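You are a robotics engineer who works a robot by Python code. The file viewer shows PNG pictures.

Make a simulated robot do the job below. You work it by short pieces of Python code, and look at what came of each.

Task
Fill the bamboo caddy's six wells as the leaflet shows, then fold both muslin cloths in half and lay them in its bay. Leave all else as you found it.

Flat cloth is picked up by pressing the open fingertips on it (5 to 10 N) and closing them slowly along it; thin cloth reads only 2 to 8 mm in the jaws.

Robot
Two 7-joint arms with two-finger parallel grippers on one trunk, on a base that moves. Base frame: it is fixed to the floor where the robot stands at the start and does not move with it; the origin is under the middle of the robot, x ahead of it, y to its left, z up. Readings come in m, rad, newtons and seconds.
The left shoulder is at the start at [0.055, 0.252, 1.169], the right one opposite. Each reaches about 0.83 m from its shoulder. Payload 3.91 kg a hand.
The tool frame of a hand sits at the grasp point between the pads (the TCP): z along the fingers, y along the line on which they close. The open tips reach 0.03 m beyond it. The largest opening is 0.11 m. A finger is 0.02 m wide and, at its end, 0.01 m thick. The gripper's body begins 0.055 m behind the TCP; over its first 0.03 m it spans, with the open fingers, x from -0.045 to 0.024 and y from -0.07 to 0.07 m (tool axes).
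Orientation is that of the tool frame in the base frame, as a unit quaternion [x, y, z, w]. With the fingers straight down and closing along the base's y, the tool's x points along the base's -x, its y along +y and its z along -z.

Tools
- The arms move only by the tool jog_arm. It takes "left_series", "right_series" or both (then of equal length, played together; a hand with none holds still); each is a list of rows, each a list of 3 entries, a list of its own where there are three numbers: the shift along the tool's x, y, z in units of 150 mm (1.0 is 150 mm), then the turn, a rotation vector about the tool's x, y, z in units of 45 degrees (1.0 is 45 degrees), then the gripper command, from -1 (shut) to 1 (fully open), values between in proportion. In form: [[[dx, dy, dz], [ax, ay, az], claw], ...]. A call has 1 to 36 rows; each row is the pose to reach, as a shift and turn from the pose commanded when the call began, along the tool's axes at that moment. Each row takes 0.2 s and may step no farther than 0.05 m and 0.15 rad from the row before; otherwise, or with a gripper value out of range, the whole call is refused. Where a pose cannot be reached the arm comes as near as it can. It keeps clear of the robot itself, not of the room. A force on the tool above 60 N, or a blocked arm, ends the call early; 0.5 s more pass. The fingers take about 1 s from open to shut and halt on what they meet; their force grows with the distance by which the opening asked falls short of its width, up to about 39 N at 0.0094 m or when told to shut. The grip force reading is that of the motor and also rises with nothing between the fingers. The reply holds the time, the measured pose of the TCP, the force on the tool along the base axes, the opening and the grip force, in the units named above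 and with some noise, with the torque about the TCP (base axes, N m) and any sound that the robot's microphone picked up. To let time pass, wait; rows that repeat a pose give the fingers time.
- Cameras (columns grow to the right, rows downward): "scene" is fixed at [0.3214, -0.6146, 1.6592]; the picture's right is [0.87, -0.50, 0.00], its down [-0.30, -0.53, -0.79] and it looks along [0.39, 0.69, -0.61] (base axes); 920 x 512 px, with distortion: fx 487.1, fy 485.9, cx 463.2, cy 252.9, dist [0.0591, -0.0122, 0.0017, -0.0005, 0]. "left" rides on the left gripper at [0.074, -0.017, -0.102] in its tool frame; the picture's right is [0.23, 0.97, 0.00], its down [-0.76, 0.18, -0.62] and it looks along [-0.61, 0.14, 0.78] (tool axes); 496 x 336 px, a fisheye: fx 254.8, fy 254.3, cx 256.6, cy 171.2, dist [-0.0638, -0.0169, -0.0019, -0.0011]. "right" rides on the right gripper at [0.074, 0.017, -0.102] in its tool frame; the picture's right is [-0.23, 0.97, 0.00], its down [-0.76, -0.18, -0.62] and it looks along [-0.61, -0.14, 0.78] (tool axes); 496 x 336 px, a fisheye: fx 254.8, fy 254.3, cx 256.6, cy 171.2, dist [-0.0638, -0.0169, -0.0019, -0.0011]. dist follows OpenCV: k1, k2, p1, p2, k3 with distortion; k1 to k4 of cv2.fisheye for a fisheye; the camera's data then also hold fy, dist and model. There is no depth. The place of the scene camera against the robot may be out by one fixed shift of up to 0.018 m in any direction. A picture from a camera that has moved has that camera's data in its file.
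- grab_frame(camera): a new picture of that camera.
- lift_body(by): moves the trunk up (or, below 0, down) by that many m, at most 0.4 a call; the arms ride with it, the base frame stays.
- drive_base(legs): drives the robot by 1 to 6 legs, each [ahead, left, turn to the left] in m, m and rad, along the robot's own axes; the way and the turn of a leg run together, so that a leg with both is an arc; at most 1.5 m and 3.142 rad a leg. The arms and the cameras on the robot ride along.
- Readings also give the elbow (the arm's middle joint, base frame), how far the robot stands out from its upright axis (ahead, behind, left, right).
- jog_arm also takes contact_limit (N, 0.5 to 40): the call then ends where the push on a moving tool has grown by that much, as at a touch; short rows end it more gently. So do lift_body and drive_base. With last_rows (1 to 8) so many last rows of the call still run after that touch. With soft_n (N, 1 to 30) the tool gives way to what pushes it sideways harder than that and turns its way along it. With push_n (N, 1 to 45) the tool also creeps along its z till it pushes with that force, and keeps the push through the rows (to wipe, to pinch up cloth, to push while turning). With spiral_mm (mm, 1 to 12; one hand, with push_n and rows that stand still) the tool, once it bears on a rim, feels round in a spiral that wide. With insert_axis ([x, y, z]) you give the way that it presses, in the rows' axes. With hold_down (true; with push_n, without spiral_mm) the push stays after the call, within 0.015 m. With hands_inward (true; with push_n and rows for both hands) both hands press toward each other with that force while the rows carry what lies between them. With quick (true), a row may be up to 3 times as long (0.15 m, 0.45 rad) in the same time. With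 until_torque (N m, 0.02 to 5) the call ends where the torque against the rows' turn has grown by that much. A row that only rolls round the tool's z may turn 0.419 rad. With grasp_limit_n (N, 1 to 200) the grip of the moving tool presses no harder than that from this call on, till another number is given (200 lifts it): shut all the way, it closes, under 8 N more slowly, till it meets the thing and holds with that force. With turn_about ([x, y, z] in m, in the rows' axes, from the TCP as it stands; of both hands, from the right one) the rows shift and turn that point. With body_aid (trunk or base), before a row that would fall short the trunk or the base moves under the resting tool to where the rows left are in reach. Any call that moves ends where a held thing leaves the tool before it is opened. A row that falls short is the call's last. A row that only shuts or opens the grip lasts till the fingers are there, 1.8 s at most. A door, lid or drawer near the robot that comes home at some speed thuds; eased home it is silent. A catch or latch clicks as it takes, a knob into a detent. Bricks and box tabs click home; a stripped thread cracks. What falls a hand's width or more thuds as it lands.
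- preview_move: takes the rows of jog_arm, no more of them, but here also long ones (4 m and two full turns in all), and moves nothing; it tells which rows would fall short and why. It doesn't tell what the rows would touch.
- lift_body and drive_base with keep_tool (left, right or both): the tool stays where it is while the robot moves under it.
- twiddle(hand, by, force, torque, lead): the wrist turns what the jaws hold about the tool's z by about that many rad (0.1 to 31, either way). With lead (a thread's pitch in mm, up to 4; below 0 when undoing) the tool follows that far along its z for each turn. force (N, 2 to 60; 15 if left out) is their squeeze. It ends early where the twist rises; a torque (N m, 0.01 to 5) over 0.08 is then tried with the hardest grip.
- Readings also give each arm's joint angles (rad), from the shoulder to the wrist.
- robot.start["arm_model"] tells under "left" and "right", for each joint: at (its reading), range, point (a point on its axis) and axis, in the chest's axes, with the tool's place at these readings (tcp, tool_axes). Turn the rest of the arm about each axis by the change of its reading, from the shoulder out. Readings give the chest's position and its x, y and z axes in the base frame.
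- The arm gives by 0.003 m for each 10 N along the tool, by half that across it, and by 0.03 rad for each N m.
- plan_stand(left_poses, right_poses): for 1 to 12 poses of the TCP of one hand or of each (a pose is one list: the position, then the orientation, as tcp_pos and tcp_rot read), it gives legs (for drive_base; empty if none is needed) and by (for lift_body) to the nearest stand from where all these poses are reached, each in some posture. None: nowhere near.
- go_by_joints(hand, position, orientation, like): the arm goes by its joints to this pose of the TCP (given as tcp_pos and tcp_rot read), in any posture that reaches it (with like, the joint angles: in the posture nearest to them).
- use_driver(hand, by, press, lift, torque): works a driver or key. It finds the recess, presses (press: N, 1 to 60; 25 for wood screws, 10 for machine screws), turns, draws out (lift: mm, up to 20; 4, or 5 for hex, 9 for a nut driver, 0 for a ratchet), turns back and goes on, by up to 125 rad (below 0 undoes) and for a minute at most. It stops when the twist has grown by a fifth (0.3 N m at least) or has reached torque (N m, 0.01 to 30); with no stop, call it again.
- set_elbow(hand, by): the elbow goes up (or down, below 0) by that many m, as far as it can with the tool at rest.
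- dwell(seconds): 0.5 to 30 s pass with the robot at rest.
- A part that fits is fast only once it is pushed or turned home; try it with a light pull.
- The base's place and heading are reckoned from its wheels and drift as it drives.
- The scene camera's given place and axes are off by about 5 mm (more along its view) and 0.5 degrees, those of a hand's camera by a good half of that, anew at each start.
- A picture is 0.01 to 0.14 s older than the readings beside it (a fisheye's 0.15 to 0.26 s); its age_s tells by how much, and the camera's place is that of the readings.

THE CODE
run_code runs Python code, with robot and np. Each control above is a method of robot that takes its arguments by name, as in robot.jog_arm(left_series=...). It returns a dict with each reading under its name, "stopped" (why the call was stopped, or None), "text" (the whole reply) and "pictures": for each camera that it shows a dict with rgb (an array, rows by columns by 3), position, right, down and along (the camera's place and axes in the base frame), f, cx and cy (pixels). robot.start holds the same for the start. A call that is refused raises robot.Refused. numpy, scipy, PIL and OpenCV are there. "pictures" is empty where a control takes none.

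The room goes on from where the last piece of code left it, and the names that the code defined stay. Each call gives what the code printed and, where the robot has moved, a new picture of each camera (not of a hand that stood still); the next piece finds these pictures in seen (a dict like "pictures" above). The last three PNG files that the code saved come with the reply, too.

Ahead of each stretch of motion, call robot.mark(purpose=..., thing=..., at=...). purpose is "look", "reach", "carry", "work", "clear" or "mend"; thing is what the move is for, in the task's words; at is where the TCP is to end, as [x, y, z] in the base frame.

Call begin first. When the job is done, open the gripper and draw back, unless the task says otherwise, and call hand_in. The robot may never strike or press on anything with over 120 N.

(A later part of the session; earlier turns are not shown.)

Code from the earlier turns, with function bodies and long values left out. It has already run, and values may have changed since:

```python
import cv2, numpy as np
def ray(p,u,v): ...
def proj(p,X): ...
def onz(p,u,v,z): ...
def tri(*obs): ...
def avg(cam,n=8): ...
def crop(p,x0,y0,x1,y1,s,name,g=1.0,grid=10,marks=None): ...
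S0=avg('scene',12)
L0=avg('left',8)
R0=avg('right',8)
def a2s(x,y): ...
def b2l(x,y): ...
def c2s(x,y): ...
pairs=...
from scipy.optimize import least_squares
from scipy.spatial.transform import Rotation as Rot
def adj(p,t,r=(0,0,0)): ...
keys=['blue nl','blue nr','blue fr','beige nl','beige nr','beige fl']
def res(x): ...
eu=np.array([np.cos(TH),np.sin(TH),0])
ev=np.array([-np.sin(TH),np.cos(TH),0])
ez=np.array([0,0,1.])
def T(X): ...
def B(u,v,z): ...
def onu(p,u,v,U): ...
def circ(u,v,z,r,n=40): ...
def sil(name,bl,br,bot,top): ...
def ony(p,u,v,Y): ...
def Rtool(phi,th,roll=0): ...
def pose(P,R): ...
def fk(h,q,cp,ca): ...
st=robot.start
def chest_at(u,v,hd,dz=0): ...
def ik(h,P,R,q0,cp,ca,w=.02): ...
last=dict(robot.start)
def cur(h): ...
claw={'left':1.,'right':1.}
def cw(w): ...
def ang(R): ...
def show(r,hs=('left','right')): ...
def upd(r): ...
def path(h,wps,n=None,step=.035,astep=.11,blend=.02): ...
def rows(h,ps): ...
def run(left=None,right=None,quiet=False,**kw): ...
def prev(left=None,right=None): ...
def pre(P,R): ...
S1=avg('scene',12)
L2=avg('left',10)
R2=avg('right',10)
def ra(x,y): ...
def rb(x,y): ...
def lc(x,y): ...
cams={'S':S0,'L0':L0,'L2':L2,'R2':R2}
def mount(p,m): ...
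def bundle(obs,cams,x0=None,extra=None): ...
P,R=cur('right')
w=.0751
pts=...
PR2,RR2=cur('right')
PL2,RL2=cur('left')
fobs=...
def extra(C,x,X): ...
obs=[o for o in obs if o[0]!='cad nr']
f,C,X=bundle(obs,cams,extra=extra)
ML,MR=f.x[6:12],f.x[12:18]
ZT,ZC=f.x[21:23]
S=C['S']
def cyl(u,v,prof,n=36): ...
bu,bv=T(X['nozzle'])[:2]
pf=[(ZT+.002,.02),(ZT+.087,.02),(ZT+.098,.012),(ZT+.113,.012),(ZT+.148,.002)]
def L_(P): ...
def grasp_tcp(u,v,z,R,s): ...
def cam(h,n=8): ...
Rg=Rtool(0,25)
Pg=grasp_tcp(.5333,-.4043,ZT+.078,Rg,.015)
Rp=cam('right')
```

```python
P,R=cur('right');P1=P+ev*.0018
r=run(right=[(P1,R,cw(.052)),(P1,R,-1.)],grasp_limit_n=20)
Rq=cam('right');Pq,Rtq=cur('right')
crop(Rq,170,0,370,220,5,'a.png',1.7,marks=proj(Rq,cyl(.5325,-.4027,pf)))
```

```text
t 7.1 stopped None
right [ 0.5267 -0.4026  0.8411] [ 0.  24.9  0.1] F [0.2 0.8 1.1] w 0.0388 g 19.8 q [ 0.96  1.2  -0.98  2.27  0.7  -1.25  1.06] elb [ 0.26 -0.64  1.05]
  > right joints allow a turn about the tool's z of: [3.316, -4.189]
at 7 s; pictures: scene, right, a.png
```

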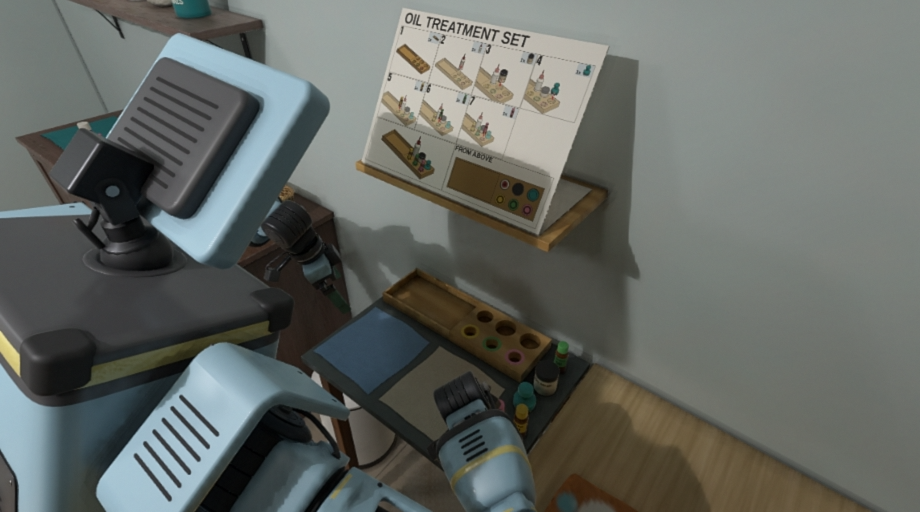

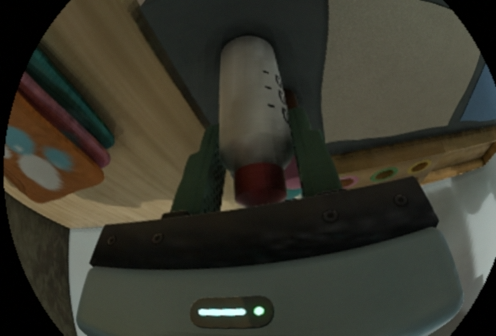

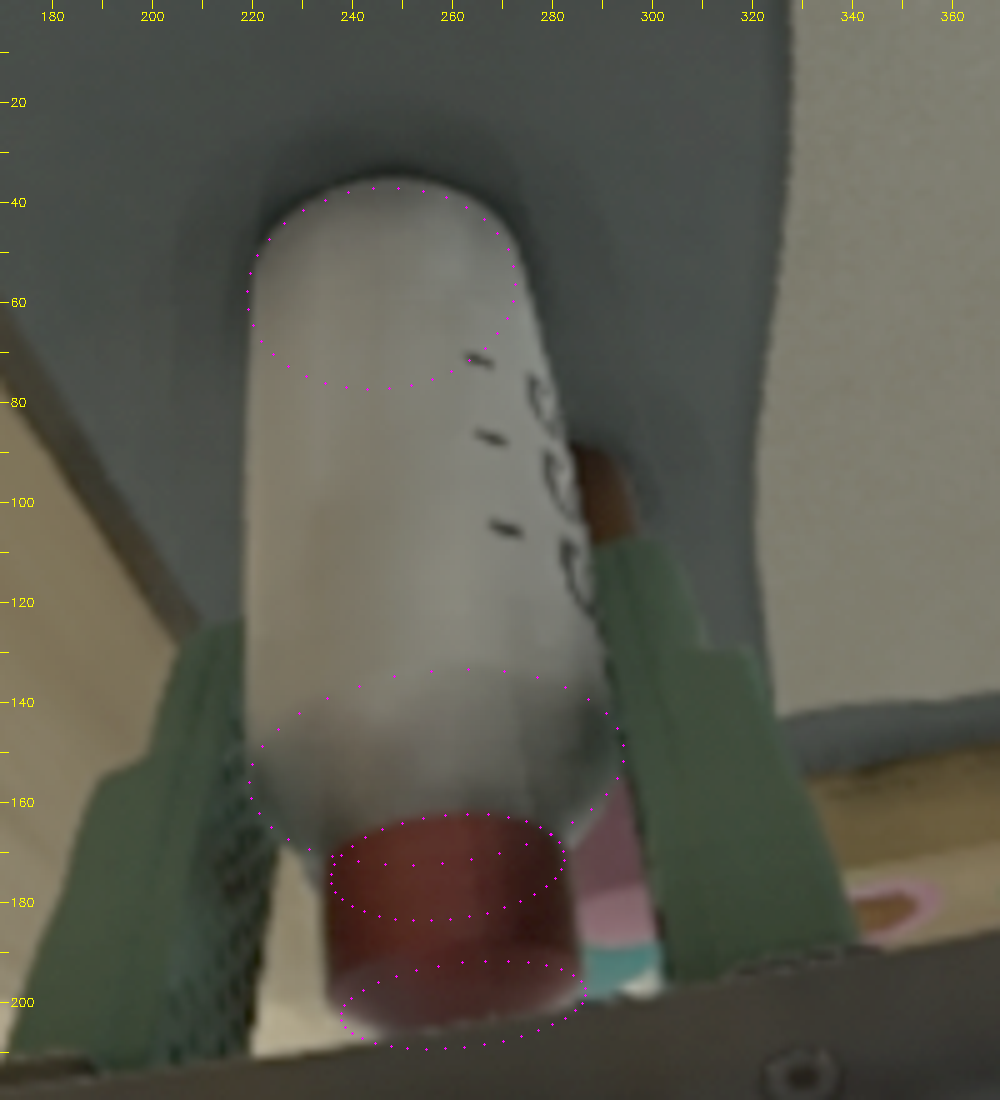

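```python
def avg(cam,n=8):
    rs=[robot.grab_frame(camera=cam) for i in range(n)];ps=[r['pictures'][cam] for r in rs]
    p=dict(ps[-1]);p['rgb']=np.mean([q['rgb'].astype(float) for q in ps],0).round().astype(np.uint8)
    for k in('position','right','down','along'): p[k]=np.mean([q[k] for q in ps],0)
    p['sd']=np.std([q['position'] for q in ps],0)
    for h in('left','right'):
        if h+'_tcp_pos' in rs[0]:
            last[h+'_tcp_pos']=np.mean([r[h+'_tcp_pos'] for r in rs],0);last[h+'_tcp_rot']=Rot.from_quat([r[h+'_tcp_rot'] for r in rs]).mean().as_quat()
            p[h+'_P']=last[h+'_tcp_pos'];p[h+'_R']=Rot.from_quat(last[h+'_tcp_rot']);p['sdP']=np.std([r[h+'_tcp_pos'] for r in rs],0)
    return p
g=robot.grab_frame(camera='right');print(g.keys())
Rq=cam('right');print(Rq['sd'],Rq.get('sdP'),T(cur('right')[0]))
P,R=cur('right');off=P-B(.5325,-.4027,ZT);print(T(off))
def at(u,v,z): return B(u,v,z)+off
Ph=at(.8104,-.1852,ZC+.012)
robot.mark(purpose='carry',thing='applicator bottle',at=L_(at(.8104,-.1852,ZT+.005)))
pp=path('right',[(at(.5325,-.40,ZT+.03),Rg,None),(at(.55,-.335,ZT+.05),Rg,None),(at(.79,-.195,ZT+.055),Rg,None),(Ph,Rg,None)],step=.035)
prev(right=pp)
r=run(right=pp)
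Rh=cam('right');Lh=cam('left')
crop(Rh,150,0,370,160,6,'a.png',1.9,marks=proj(Rh,np.vstack([circ(.8104,-.1852,ZC,.0215),circ(*T(cur('right')[0]-off)[:2],T(cur('right')[0]-off)[2],.0195)])))
crop(Lh,120,130,260,220,8,'b.png',1.9)
```

```text
dict_keys(['stopped', 'text', 'taken', 'pictures'])
[1.11022302e-16 0.00000000e+00 1.11022302e-16] None [ 0.5267 -0.4026  0.8411]
[-0.0058  0.0001  0.0915]
every row is in reach
t 10.6 stopped None
right [ 0.8052 -0.1848  0.8818] [-0.  25.4 -0.2] F [-0.1 -0.8  0.2] w 0.0388 g 18.5 q [ 1.54  0.16 -1.07  1.01  0.68 -1.34  0.73] elb [ 0.47 -0.37  1.04]
  > right joints allow a turn about the tool's z of: [2.793, -3.84]
at 11 s; pictures: scene, right, a.png, b.png
```

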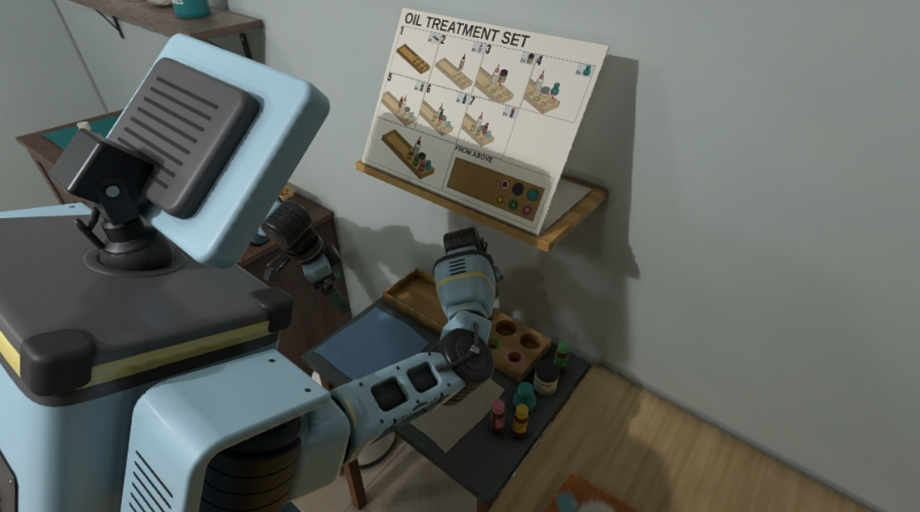

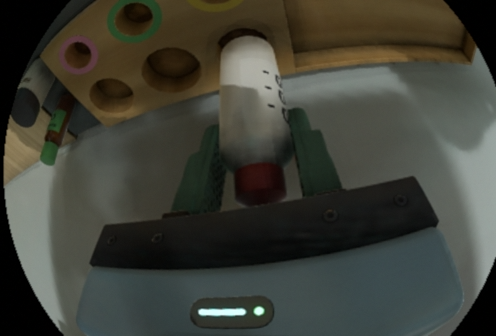

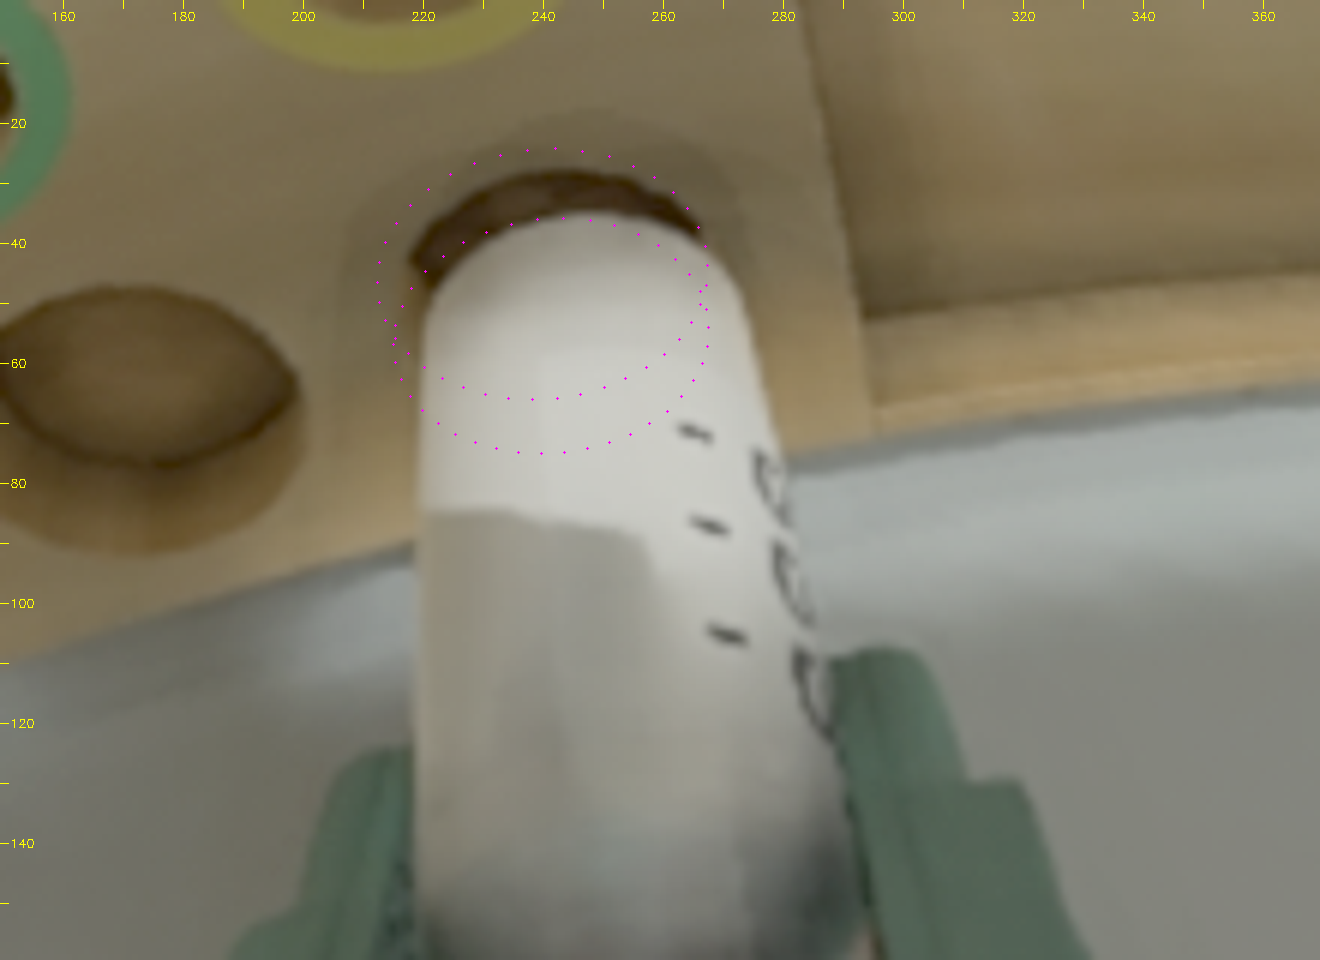

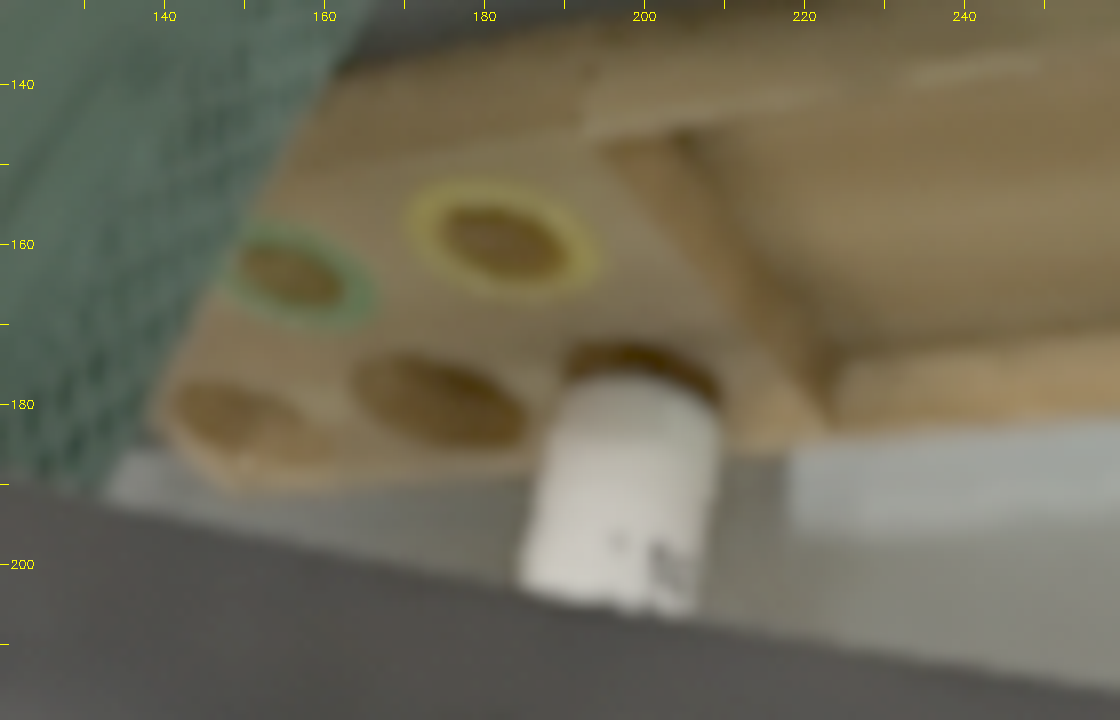

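```python
def intool(p,P,R):
    A=np.stack([p['right'],p['down'],p['along']],1);return R.inv().apply(p['position']-P),R.inv().as_matrix()@A
raw=robot.grab_frame(camera='right')['pictures']['right']
ref=intool(R0,np.array(st['right_tcp_pos']),Rot.from_quat(st['right_tcp_rot']))
for n,p,P,R in[('R0',R0,np.array(st['right_tcp_pos']),Rot.from_quat(st['right_tcp_rot'])),('R2',R2,PR2,RR2),('Rq',mount(Rq,-MR),Pq,Rtq),('now',raw,*cur('right'))]:
    a,A=intool(p,P,R);print(n,a.round(4),np.degrees(Rot.from_matrix(ref[1].T@A).as_rotvec()).round(2))
print(ref[1].round(4))
P,_,_=fk('right',last['right_joint angles'],np.array(last['chest position']),last['chest axes']);print(T(P),T(cur('right')[0]))
print(r['text'])
```

```text
R0 [ 0.0752  0.0161 -0.1038] [ 0. -0.  0.]
R2 [ 0.0751  0.0155 -0.1024] [-0.1   0.06  0.1 ]
Rq [ 0.0743  0.0159 -0.104 ] [ 0.07  0.01 -0.05]
now [ 0.0742  0.0187 -0.1023] [-0.07  0.18  0.04]
[[-2.273e-01 -7.621e-01 -6.063e-01]
 [ 9.738e-01 -1.773e-01 -1.422e-01]
 [ 9.000e-04 -6.228e-01  7.824e-01]]
[ 0.8059 -0.1831  0.8812] [ 0.8052 -0.1848  0.8818]
t: 10.6
left_tcp_pos: [0.4927, 0.228, 0.9497]
left_tcp_rot: [0.073, 0.982, -0.013, 0.172]
left_ft_force: [0.3, -0.8, -0.8]
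left_ft_torque: [-0.01, -0.02, 0.0]
left_width: 0.11
left_gripper_force: 0.1
left_joint angles: [1.693, 0.733, -1.393, 2.232, 1.11, -1.484, 0.942]
left_elbow: [0.2634, 0.4943, 1.0953]
right_tcp_pos: [0.8169, 0.1232, 0.8818]
right_tcp_rot: [-0.182, 0.958, 0.039, 0.216]
right_ft_force: [0.2, -0.8, 0.2]
right_ft_torque: [-0.01, -0.01, -0.02]
right_width: 0.0388
right_gripper_force: 18.5
right_joint angles: [1.541, 0.157, -1.066, 1.012, 0.681, -1.335, 0.733]
right_elbow: [0.5757, -0.1663, 1.0425]
right joints allow a turn about the tool's z of: [2.793, -3.84]
trunk travel left (down, up): [-0.43, 0.085]
robot x, y, heading: [0.1391, -0.0415, 0.375]
stands out: [0.715, 0.28, 0.521, 0.359]
chest position: [0.1711, -0.026, 1.1759]
chest axes: [[0.8531, 0.3364, -0.3988], [-0.3668, 0.9303, 0.0001], [0.371, 0.1462, 0.9171]]
at 11 s; pictures: none, as the robot has not moved
```

```python
from scipy.ndimage import map_coordinates,gaussian_filter1d
def edge_pts(p,u,v,z,r,a0=0,a1=360,srch=3,n=None,sign=0):
    n=n or max(8,int((a1-a0)/6));out=[];im=(p['rgb'].astype(float)/255)**(1/1.0)
    for a in np.radians(np.linspace(a0,a1,n)):
        c=np.array([np.cos(a),np.sin(a)]);f=lambda aa,rr:proj(p,B(u+rr*np.cos(aa),v+rr*np.sin(aa),z))[0]
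        q=f(a,r);t=f(a+.01,r)-q;nrm=np.array([t[1],-t[0]]);nrm/=np.linalg.norm(nrm)
        if nrm@(f(a,r+.001)-q)<0: nrm=-nrm
        s=np.arange(-srch,srch+.01,.1);tt=t/np.linalg.norm(t)
        if not(2<q[0]<im.shape[1]-3 and 2<q[1]<im.shape[0]-3): continue
        pr=np.mean([[map_coordinates(im[...,k],[q[1]+s*nrm[1]+o*tt[1],q[0]+s*nrm[0]+o*tt[0]],order=1) for k in range(3)] for o in(-1,0,1)],0)
        g=gaussian_filter1d(pr,6,axis=1,order=1,mode='nearest');g=np.linalg.norm(g,axis=0) if sign==0 else sign*g.sum(0)
        i=g.argmax()
        if 3<i<len(s)-4: out.append(q+s[i]*nrm)
    return np.array(out)
def fitc(p,u,v,z,r,a0=0,a1=360,srch=3,fixr=False,sign=0,it=2):
    for k in range(it):
        e=edge_pts(p,u,v,z,r,a0,a1,srch if k==0 else min(srch,2),sign=sign);Q=np.array([T(onz(p,*q,z))[:2] for q in e])
        f=least_squares(lambda x:np.r_[(np.linalg.norm(Q-x[:2],axis=1)-x[2])/.0003,(x[2]-r)/(1e-5 if fixr else .01)],[u,v,r],loss='cauchy',x_scale=.001);u,v,r=f.x
    return np.array([u,v,r]),e,float(np.median(np.abs(f.fun))*.0003)
mk=[]
for n,a in {'w1':(.8125,-.1835,.0215,95,265),'w2':(.8136,-.248,.027,0,360),'w3':(.8145,-.317,.027,0,360),'wg':(.7495,-.251,.0145,0,360),'wgo':(.7495,-.251,.0235,0,360),'wp':(.751,-.316,.0145,0,360),'wpo':(.751,-.316,.0235,0,360),'wyo':(.749,-.187,.0235,-60,60)}.items():
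    c,e,s=fitc(Rh,a[0],a[1],ZC,a[2],a[3],a[4]);print(n,c.round(4),round(s,5),len(e));mk+=list(e)
zb=T(cur('right')[0]-off)[2]
c,e,s=fitc(Rh,.811,-.1825,zb+.002,.0202,100,260,fixr=True);print('bottle',c.round(4),s,zb);mk+=list(e)
c,e,s=fitc(Rq,.5325,-.4027,ZT+.002,.0202,100,260,fixr=True);print('bottle on table',c.round(4),s,T(Rq['position']),T(Rh['position']))
crop(Rh,50,0,300,130,5.5,'a.png',1.9,marks=mk)
```

```text
w1 [ 0.813  -0.1836  0.0205] 0.00015 28
w2 [ 0.8151 -0.2476  0.0264] 0.00011 60
w3 [ 0.8159 -0.3173  0.0252] 0.00015 60
wg [ 0.7516 -0.2515  0.0155] 0.00014 60
wgo [ 0.7515 -0.2518  0.0228] 6e-05 45
wp [ 0.7525 -0.3165  0.0156] 0.0001 60
wpo [ 0.7526 -0.317   0.0228] 0.00011 60
wyo [ 0.7505 -0.1869  0.0229] 5e-05 15
bottle [ 0.8113 -0.1808  0.0202] 0.0001800607924919949 0.7903
bottle on table [ 0.5316 -0.4016  0.0202] 0.0001583485822376253 [ 0.4169 -0.3855  0.9049] [ 0.6959 -0.1645  0.9432]
at 11 s; pictures: a.png
```

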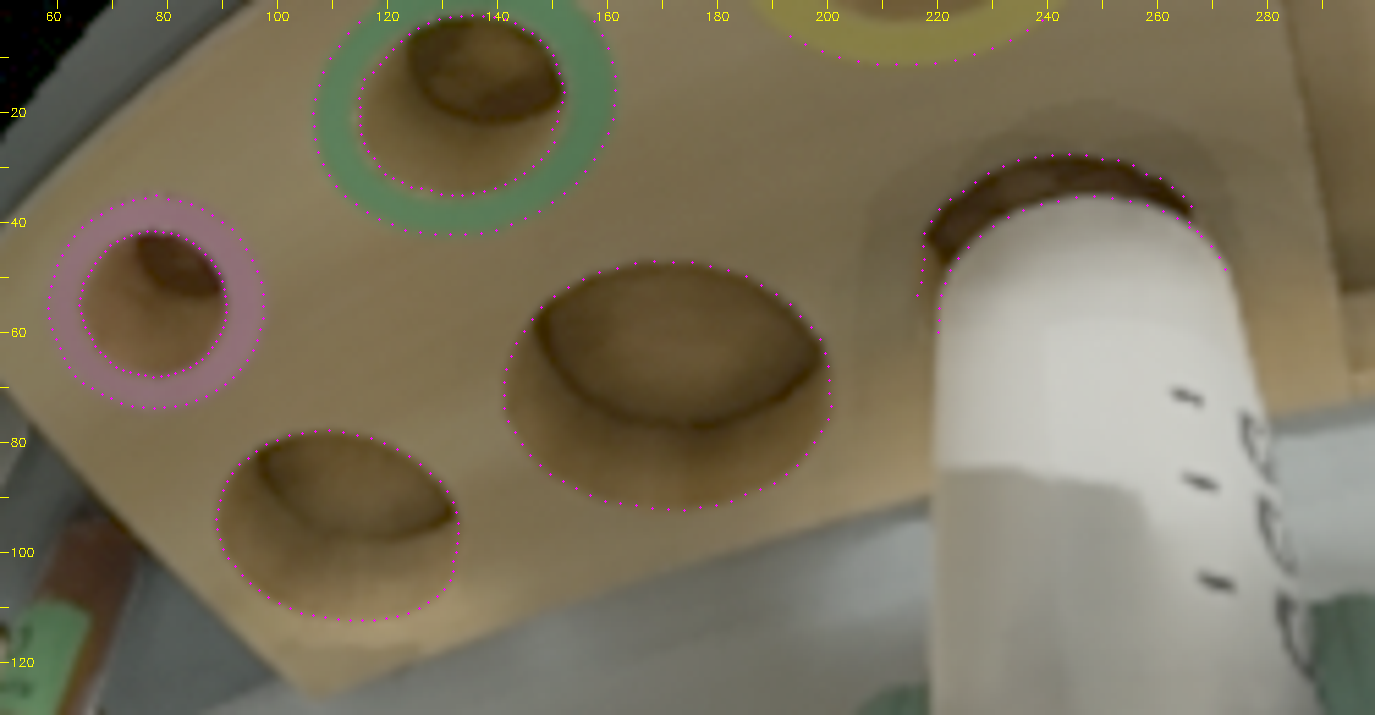

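```python
def insert(du,dv,dz,first=.005,lim=5,**kw):
    P,R=cur('right');P1=P+eu*du+ev*dv;c=claw['right']
    ps=[(P1-ez*first,R,c)];n=int(np.ceil((dz-first)/.005))
    ps+=[(P1-ez*(first+(dz-first)*(i+1)/n),R,c) for i in range(n)]
    r=run(right=ps,contact_limit=lim,**kw);print('sank',round(P[2]-cur('right')[0][2],4));return r
r=insert(.0025,-.0026,.040)
print(T(cur('right')[0]-off))
Ri=cam('right');crop(Ri,150,0,370,160,5,'a.png',1.9)
```

```text
t 13.0 stopped stopped in row 9 (right hand): the force on the tool changed by as much as was asked; the commanded pose now lies on the row's line, as far along as the tool got
right [ 0.807  -0.1869  0.8498] [ 0.1 25.4 -0.1] F [ 0.9  1.7 -0.9] w 0.0387 g 18.5 q [ 1.5   0.14 -1.07  0.96  0.66 -1.27  0.72] elb [ 0.47 -0.36  1.03]
  > right joints allow a turn about the tool's z of: [2.793, -3.84]
  > stopped in row 9 (right hand): the force on the tool changed by as much as was asked; the commanded pose now lies on the row's line, as far along as the tool got
sank 0.032
[ 0.8128 -0.187   0.7583]
at 13 s; pictures: scene, right, a.png
```

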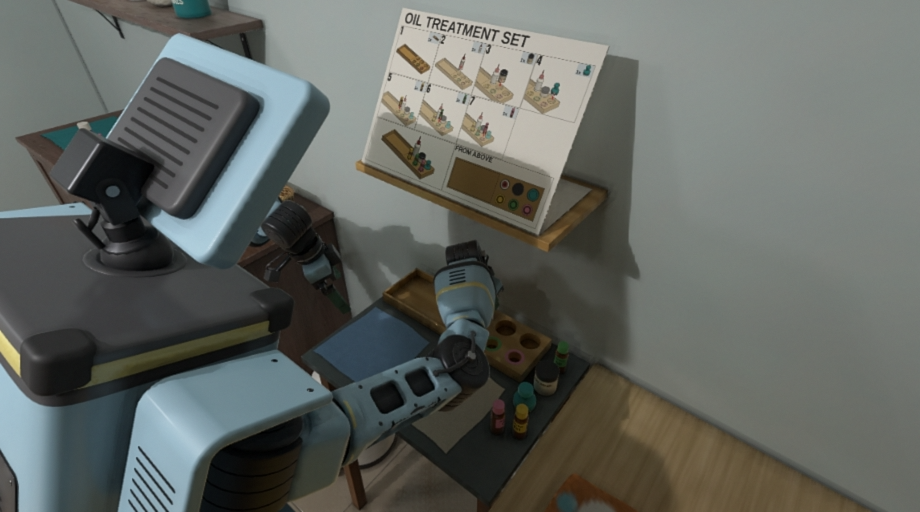

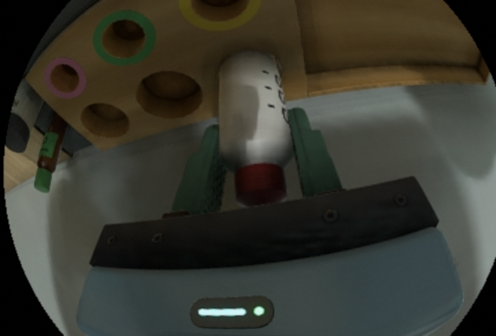

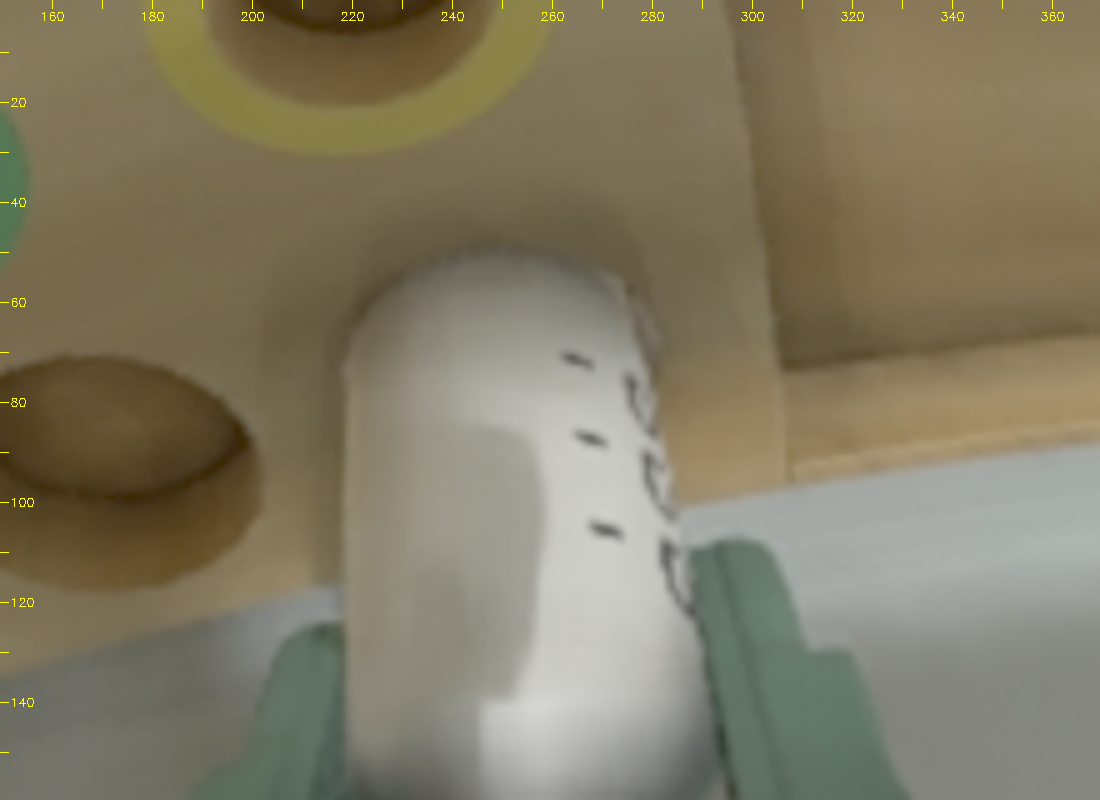

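```python
c,e,s=fitc(Rh,.8151,-.2476,ZC-.02,.0264,-50,50,fixr=True);print('floor arc at -0.02',c.round(4))
P,R=cur('right')
robot.mark(purpose='clear',thing='applicator bottle',at=L_(B(.75,-.195,.875)))
r=run(right=[(P,R,cw(.06))],quiet=True)
Rg=Rtool(15,25);Pg=grasp_tcp(.7445,-.4045,ZT+.044,Rg,.018)
robot.mark(purpose='reach',thing='jar',at=L_(Pg))
pp=path('right',[(B(.745,-.19,.875),R,.062),(B(.715,-.39,.885),Rg,.068),(Pg-Rg.apply([0,0,.045]),Rg,.068),(Pg,Rg,.068)],step=.033)
prev(right=pp);r=run(right=pp)
Rp=cam('right')
pj=[(ZT+.002,.025),(ZT+.044,.025),(ZT+.056,.025)]
crop(Rp,170,30,370,220,5,'a.png',1.9,marks=proj(Rp,cyl(.7445,-.4045,pj)))
```

```text
floor arc at -0.02 [ 0.8151 -0.2484  0.0264]
every row is in reach
t 16.8 stopped None
right [ 0.7366 -0.4095  0.8094] [14.9 24.8  0.2] F [0.3 0.7 0.6] w 0.0678 g 0.0 q [ 1.25  0.74 -0.96  1.37  0.96 -1.11  0.24] elb [ 0.37 -0.55  1.01]
  > right joints allow a turn about the tool's z of: [3.84, -3.316]
at 17 s; pictures: scene, right, a.png
```

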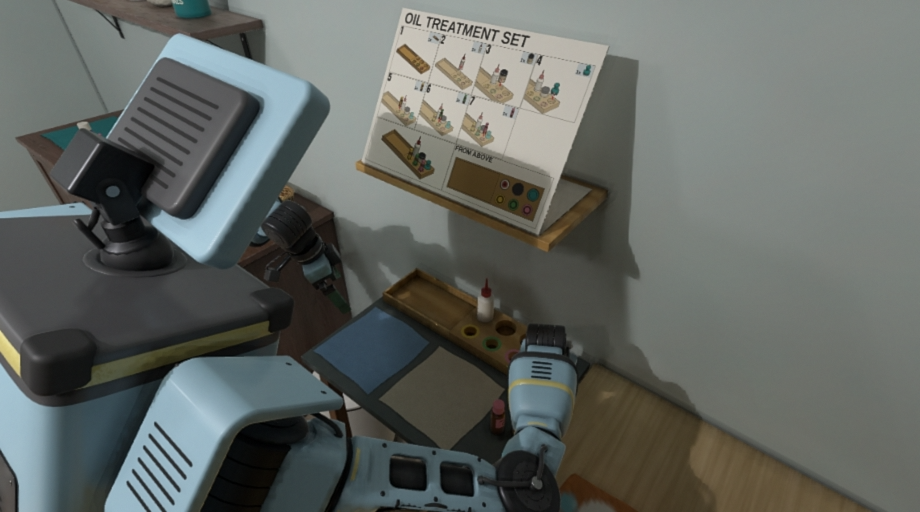

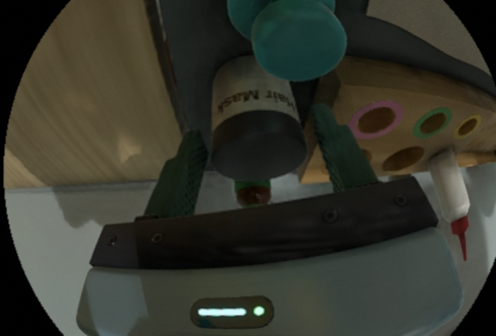

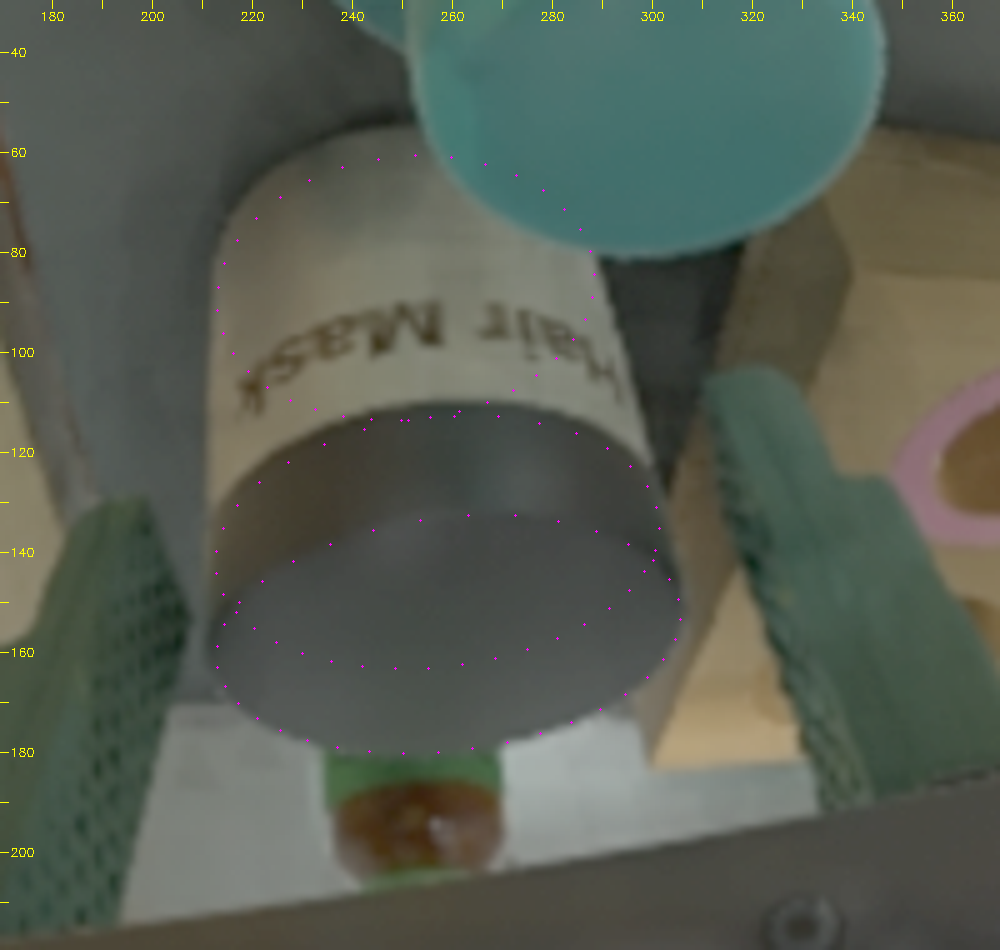

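```python
def fit_body(p,u,v,rings,srch=4):
    """rings: [z,r,a0,a1,free_z,free_r]; common axis"""
    rings=[list(g) for g in rings]
    for it in range(3):
        E=[edge_pts(p,u,v,g[0],g[1],g[2],g[3],srch if it==0 else 2.5) for g in rings]
        rays=[[ray(p,*q) for q in e] for e in E]
        def rs(x):
            o=[]
            for i,(g,rr) in enumerate(zip(rings,rays)):
                z,rad=x[2+2*i:4+2*i]
                for a,d in rr:
                    Q=a+d*(z-a[2])/d[2];o.append((np.hypot(Q@eu-x[0],Q@ev-x[1])-rad)/.0004)
                o+=[(z-g[0])/(.01 if g[4] else 1e-5),(rad-g[1])/(.005 if g[5] else 1e-5)]
            return o
        f=least_squares(rs,[u,v]+[a for g in rings for a in g[:2]],loss='cauchy',x_scale=.001);u,v=f.x[:2]
        for i,g in enumerate(rings): g[0],g[1]=f.x[2+2*i:4+2*i]
    return np.array([u,v]),[(round(g[0],4),round(g[1],4)) for g in rings],np.vstack([e for e in E if len(e)])
def camR(p):  # tool rotation from the camera axes
    return Rot.from_matrix(np.stack([p['right'],p['down'],p['along']],1)@ATOOL.T)
ATOOL=Rtq.inv().as_matrix()@np.stack([Rq['right'],Rq['down'],Rq['along']],1)
def lateral(p,u,v): return (B(u,v,0)-p['position']*[1,1,0])@camR(p).apply([0,1,0])+.0161
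c,g,e=fit_body(Rp,.7425,-.4045,[(ZT,.025,215,285,0,0),(ZT+.044,.0255,110,280,1,1),(ZT+.056,.0255,-70,100,1,1),(ZT+.056,.0255,130,260,1,1)]);print(c,g,lateral(Rp,*c),T(Rp['position']))
crop(Rp,170,30,370,220,5,'a.png',1.9,marks=e)
```

```text
[ 0.74170656 -0.40494903] [(np.float64(0.7496), np.float64(0.025)), (np.float64(0.794), np.float64(0.0253)), (np.float64(0.8078), np.float64(0.0242)), (np.float64(0.8065), np.float64(0.0239))] 0.00016563921557285338 [ 0.6263 -0.4191  0.8725]
at 17 s; pictures: a.png
```

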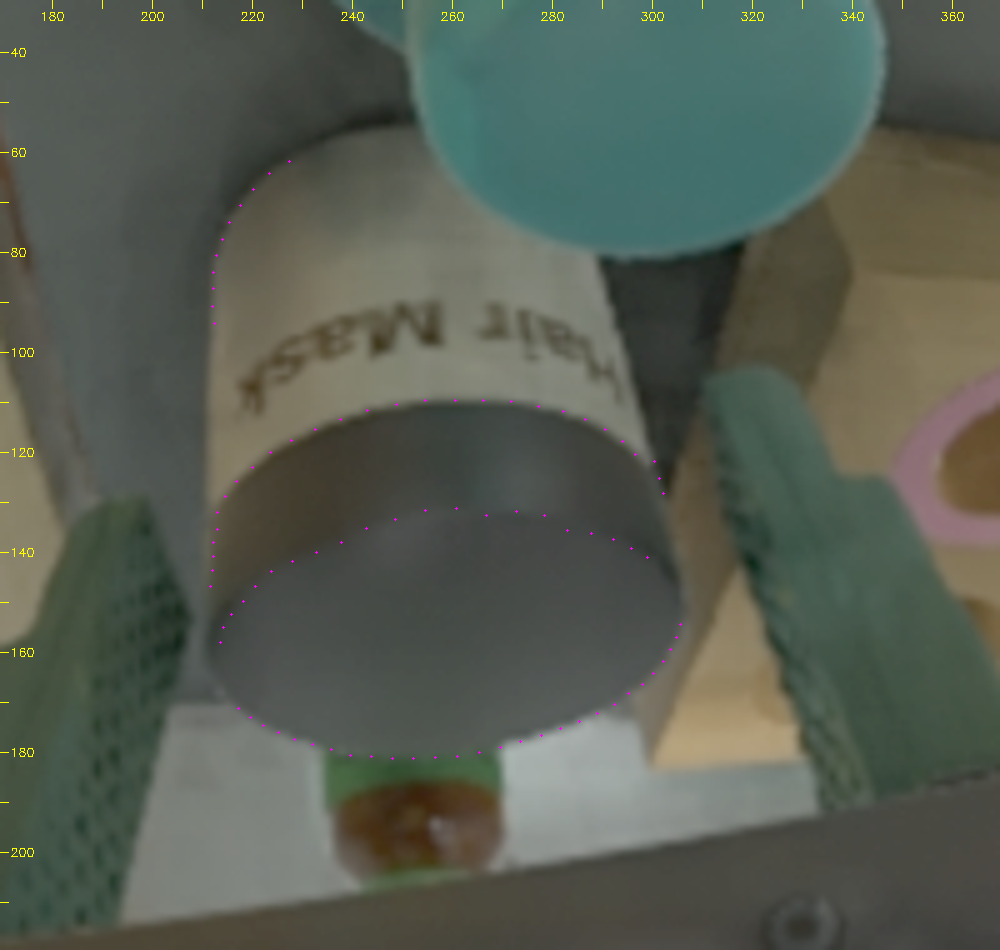

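```python
CT=np.array([.0747,.0165,-.1031])+ref[1]@MR[:3];CT[1]=.0161;print(CT)
W={'w1':(.813,-.1855),'w2':(.8138,-.2495),'w3':(.8146,-.319),'wy':(.7492,-.189),'wg':(.7502,-.2537),'wp':(.7513,-.3188)}
P,R=cur('right')
r=run(right=[(P,R,-1.)],grasp_limit_n=20)
Rq2=cam('right')
c,g,e=fit_body(Rq2,.7417,-.4049,[(ZT,.025,215,270,0,0),(ZT+.044,.025,130,260,1,0),(ZT+.057,.0245,-60,80,1,1)]);print(c,g,lateral(Rq2,*c))
def inhand(p,X): 
    o=CT+camR(p).inv().apply(X-p['position']);o[1]=0;return o
ih=inhand(Rq2,B(*c,ZT));print('in hand',ih)
def at(u,v,z,R): return B(u,v,z)-R.apply(ih)
Rw=Rtool(35,25);Ph=at(*W['w2'],ZC+.010,Rw)
robot.mark(purpose='carry',thing='jar',at=L_(at(*W['w2'],ZC-.02,Rw)))
pp=path('right',[(at(.742,-.403,ZT+.045,Rg),Rg,None),(at(.77,-.32,ZT+.052,Rtool(28,25)),Rtool(28,25),None),(at(.808,-.256,ZT+.05,Rw),Rw,None),(Ph,Rw,None)],step=.03,blend=.012)
prev(right=pp)
if r['right_width']>.04: r=run(right=pp)
Rh2=cam('right')
def held(p): return p['position']+camR(p).apply(ih-CT)
hb=T(held(Rh2));print(hb)
crop(Rh2,130,0,400,200,5,'a.png',1.9,marks=proj(Rh2,np.vstack([circ(*W['w2'],ZC,.0265),circ(*hb,.025)])))
```

```text
[ 0.0730123   0.0161     -0.10321541]
t 18.1 stopped None
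right [ 0.7365 -0.4092  0.8096] [14.9 24.9  0.2] F [0.1 0.4 0.3] w 0.0507 g 19.2 q [ 1.25  0.74 -0.96  1.37  0.96 -1.11  0.24] elb [ 0.37 -0.55  1.01]
  > right joints allow a turn about the tool's z of: [3.84, -3.316]
[ 0.74316653 -0.40551674] [(np.float64(0.7496), np.float64(0.025)), (np.float64(0.7948), np.float64(0.025)), (np.float64(0.8099), np.float64(0.024))] -0.001026244001624755
in hand [0.01906896 0.         0.05726747]
every row is in reach
t 20.6 stopped None
right [ 0.8068 -0.2521  0.8432] [35.  25.  -0.1] F [ 0.2  0.6 -1.6] w 0.0507 g 18.6 q [ 1.48  0.33 -1.03  0.96  1.03 -1.15 -0.12] elb [ 0.46 -0.42  1.03]
  > right joints allow a turn about the tool's z of: [3.84, -2.967]
[ 0.8105 -0.2459  0.7833]
at 21 s; pictures: scene, right, a.png
```

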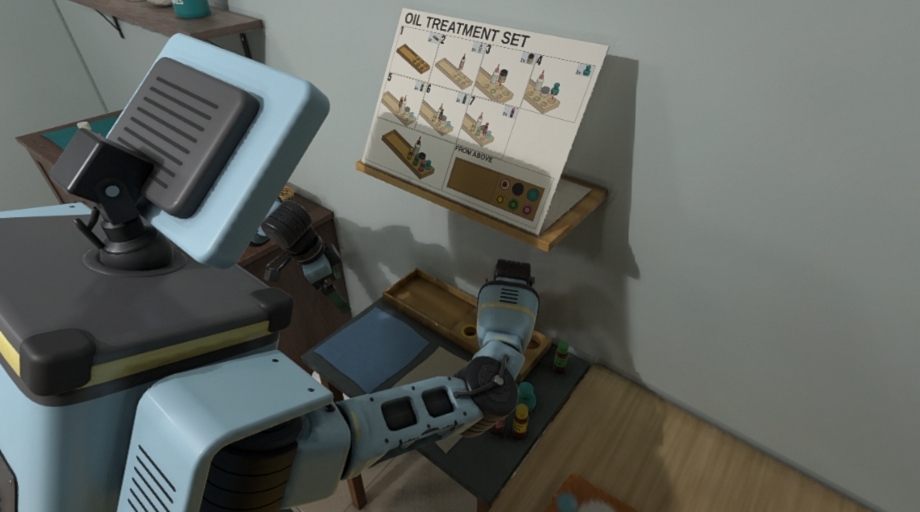

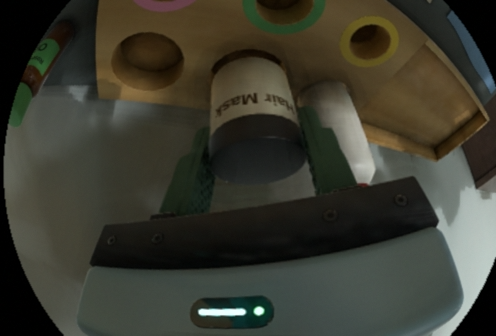

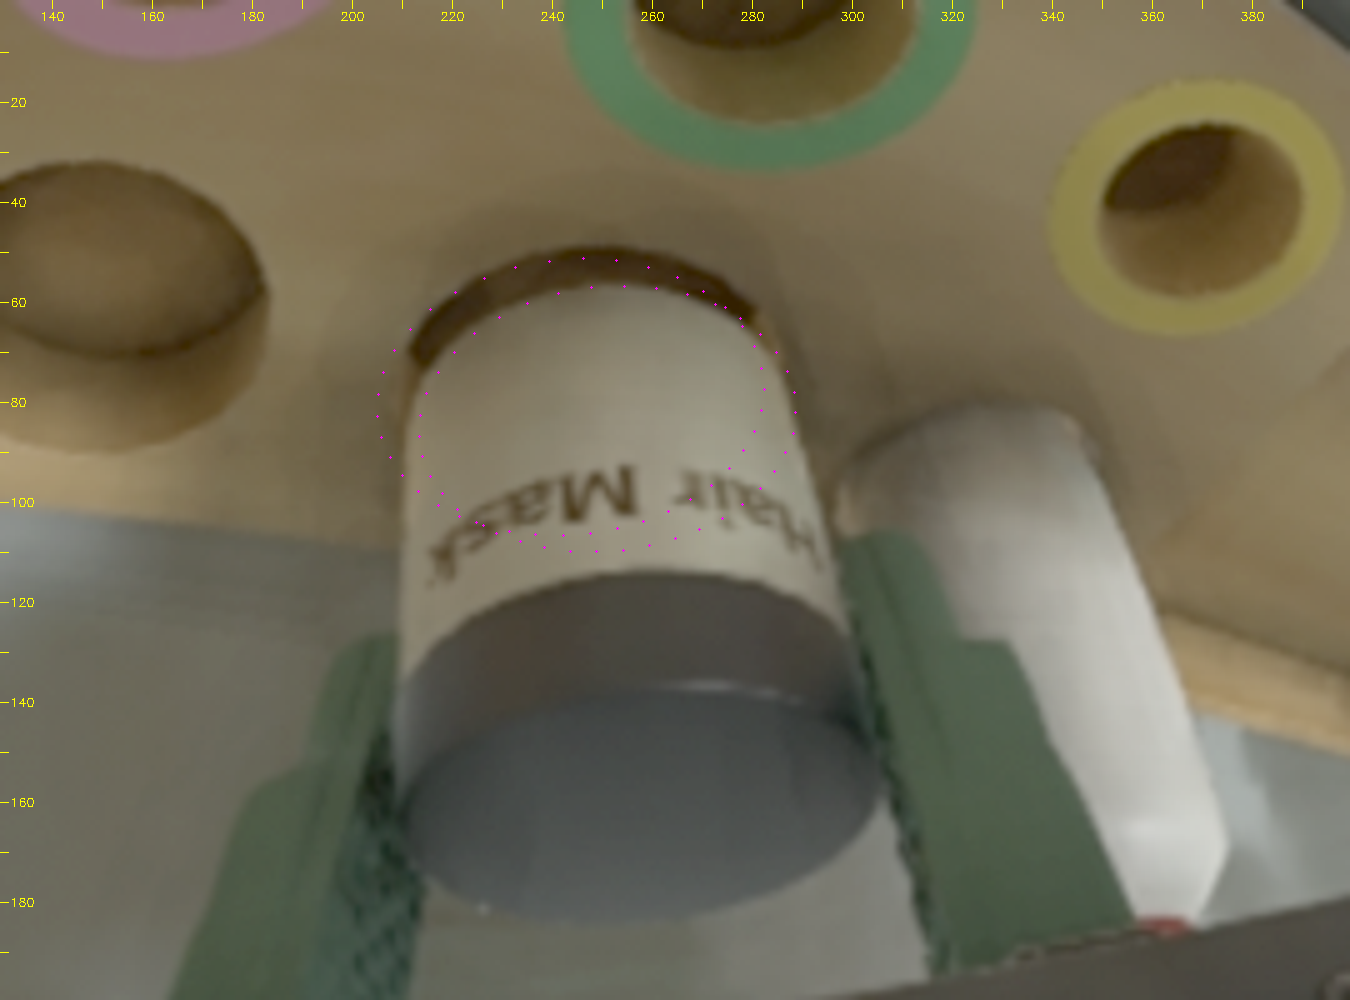

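```python
mk=[]
def wells(p,spec):
    o={}
    for n,a in spec.items():
        c,e,s=fitc(p,a[0],a[1],ZC,a[2],a[3],a[4],srch=4);print(n,c.round(4),round(s,5),len(e));mk.extend(list(e));o[n]=c
    return o
o=wells(Rh2,{'w2':(.812,-.2505,.0265,140,290),'w3':(.813,-.32,.0253,0,360),'wg':(.749,-.2545,.0155,-60,120),'wgo':(.749,-.2545,.0228,-60,120),'wy':(.748,-.19,.0155,0,360),'wyo':(.748,-.19,.0228,0,360),'wpo':(.75,-.32,.0228,-20,80)})
for z in(.7833,.7853,.7873):
    c,e,s=fitc(Rh2,hb[0],hb[1],z,.0255,135,295,fixr=True);print('jar',z,c.round(4),s)
mk+=list(e)
c,g,e=fit_body(Rh2,.811,-.247,[(.785,.0255,135,295,1,0),(.829,.0255,140,290,1,0),(.843,.0255,-40,110,1,0)]);print(c,g,lateral(Rh2,*c));mk+=list(e)
print(T(Rh2['position']),T(Rq2['position']),T(Rp['position']))
crop(Rh2,100,0,410,200,4.5,'a.png',1.9,marks=mk)
crop(Rq2,170,30,370,220,4,'b.png',1.9)
```

```text
w2 [ 0.8109 -0.2481  0.0263] 0.00012 24
w3 [ 0.8119 -0.3177  0.0254] 0.00012 60
wg [ 0.7469 -0.2525  0.0163] 9e-05 29
wgo [ 0.7471 -0.2519  0.0232] 5e-05 29
wy [ 0.7464 -0.1866  0.0159] 8e-05 60
wyo [ 0.7465 -0.1863  0.023 ] 8e-05 60
wpo [ 0.7481 -0.3168  0.0232] 4e-05 11
jar 0.7833 [ 0.8115 -0.2469  0.0255] 0.0001807918570775821
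jar 0.7853 [ 0.8101 -0.2474  0.0255] 0.00020524793041519496
jar 0.7873 [ 0.8088 -0.248   0.0255] 0.0002054554161221335
[ 0.81148735 -0.24690378] [(np.float64(0.7832), np.float64(0.0255)), (np.float64(0.8286), np.float64(0.0255)), (np.float64(0.8423), np.float64(0.0255))] -0.00132963068764088
[ 0.7054 -0.2994  0.9058] [ 0.6262 -0.4189  0.8725] [ 0.6263 -0.4191  0.8725]
at 21 s; pictures: a.png, b.png
```

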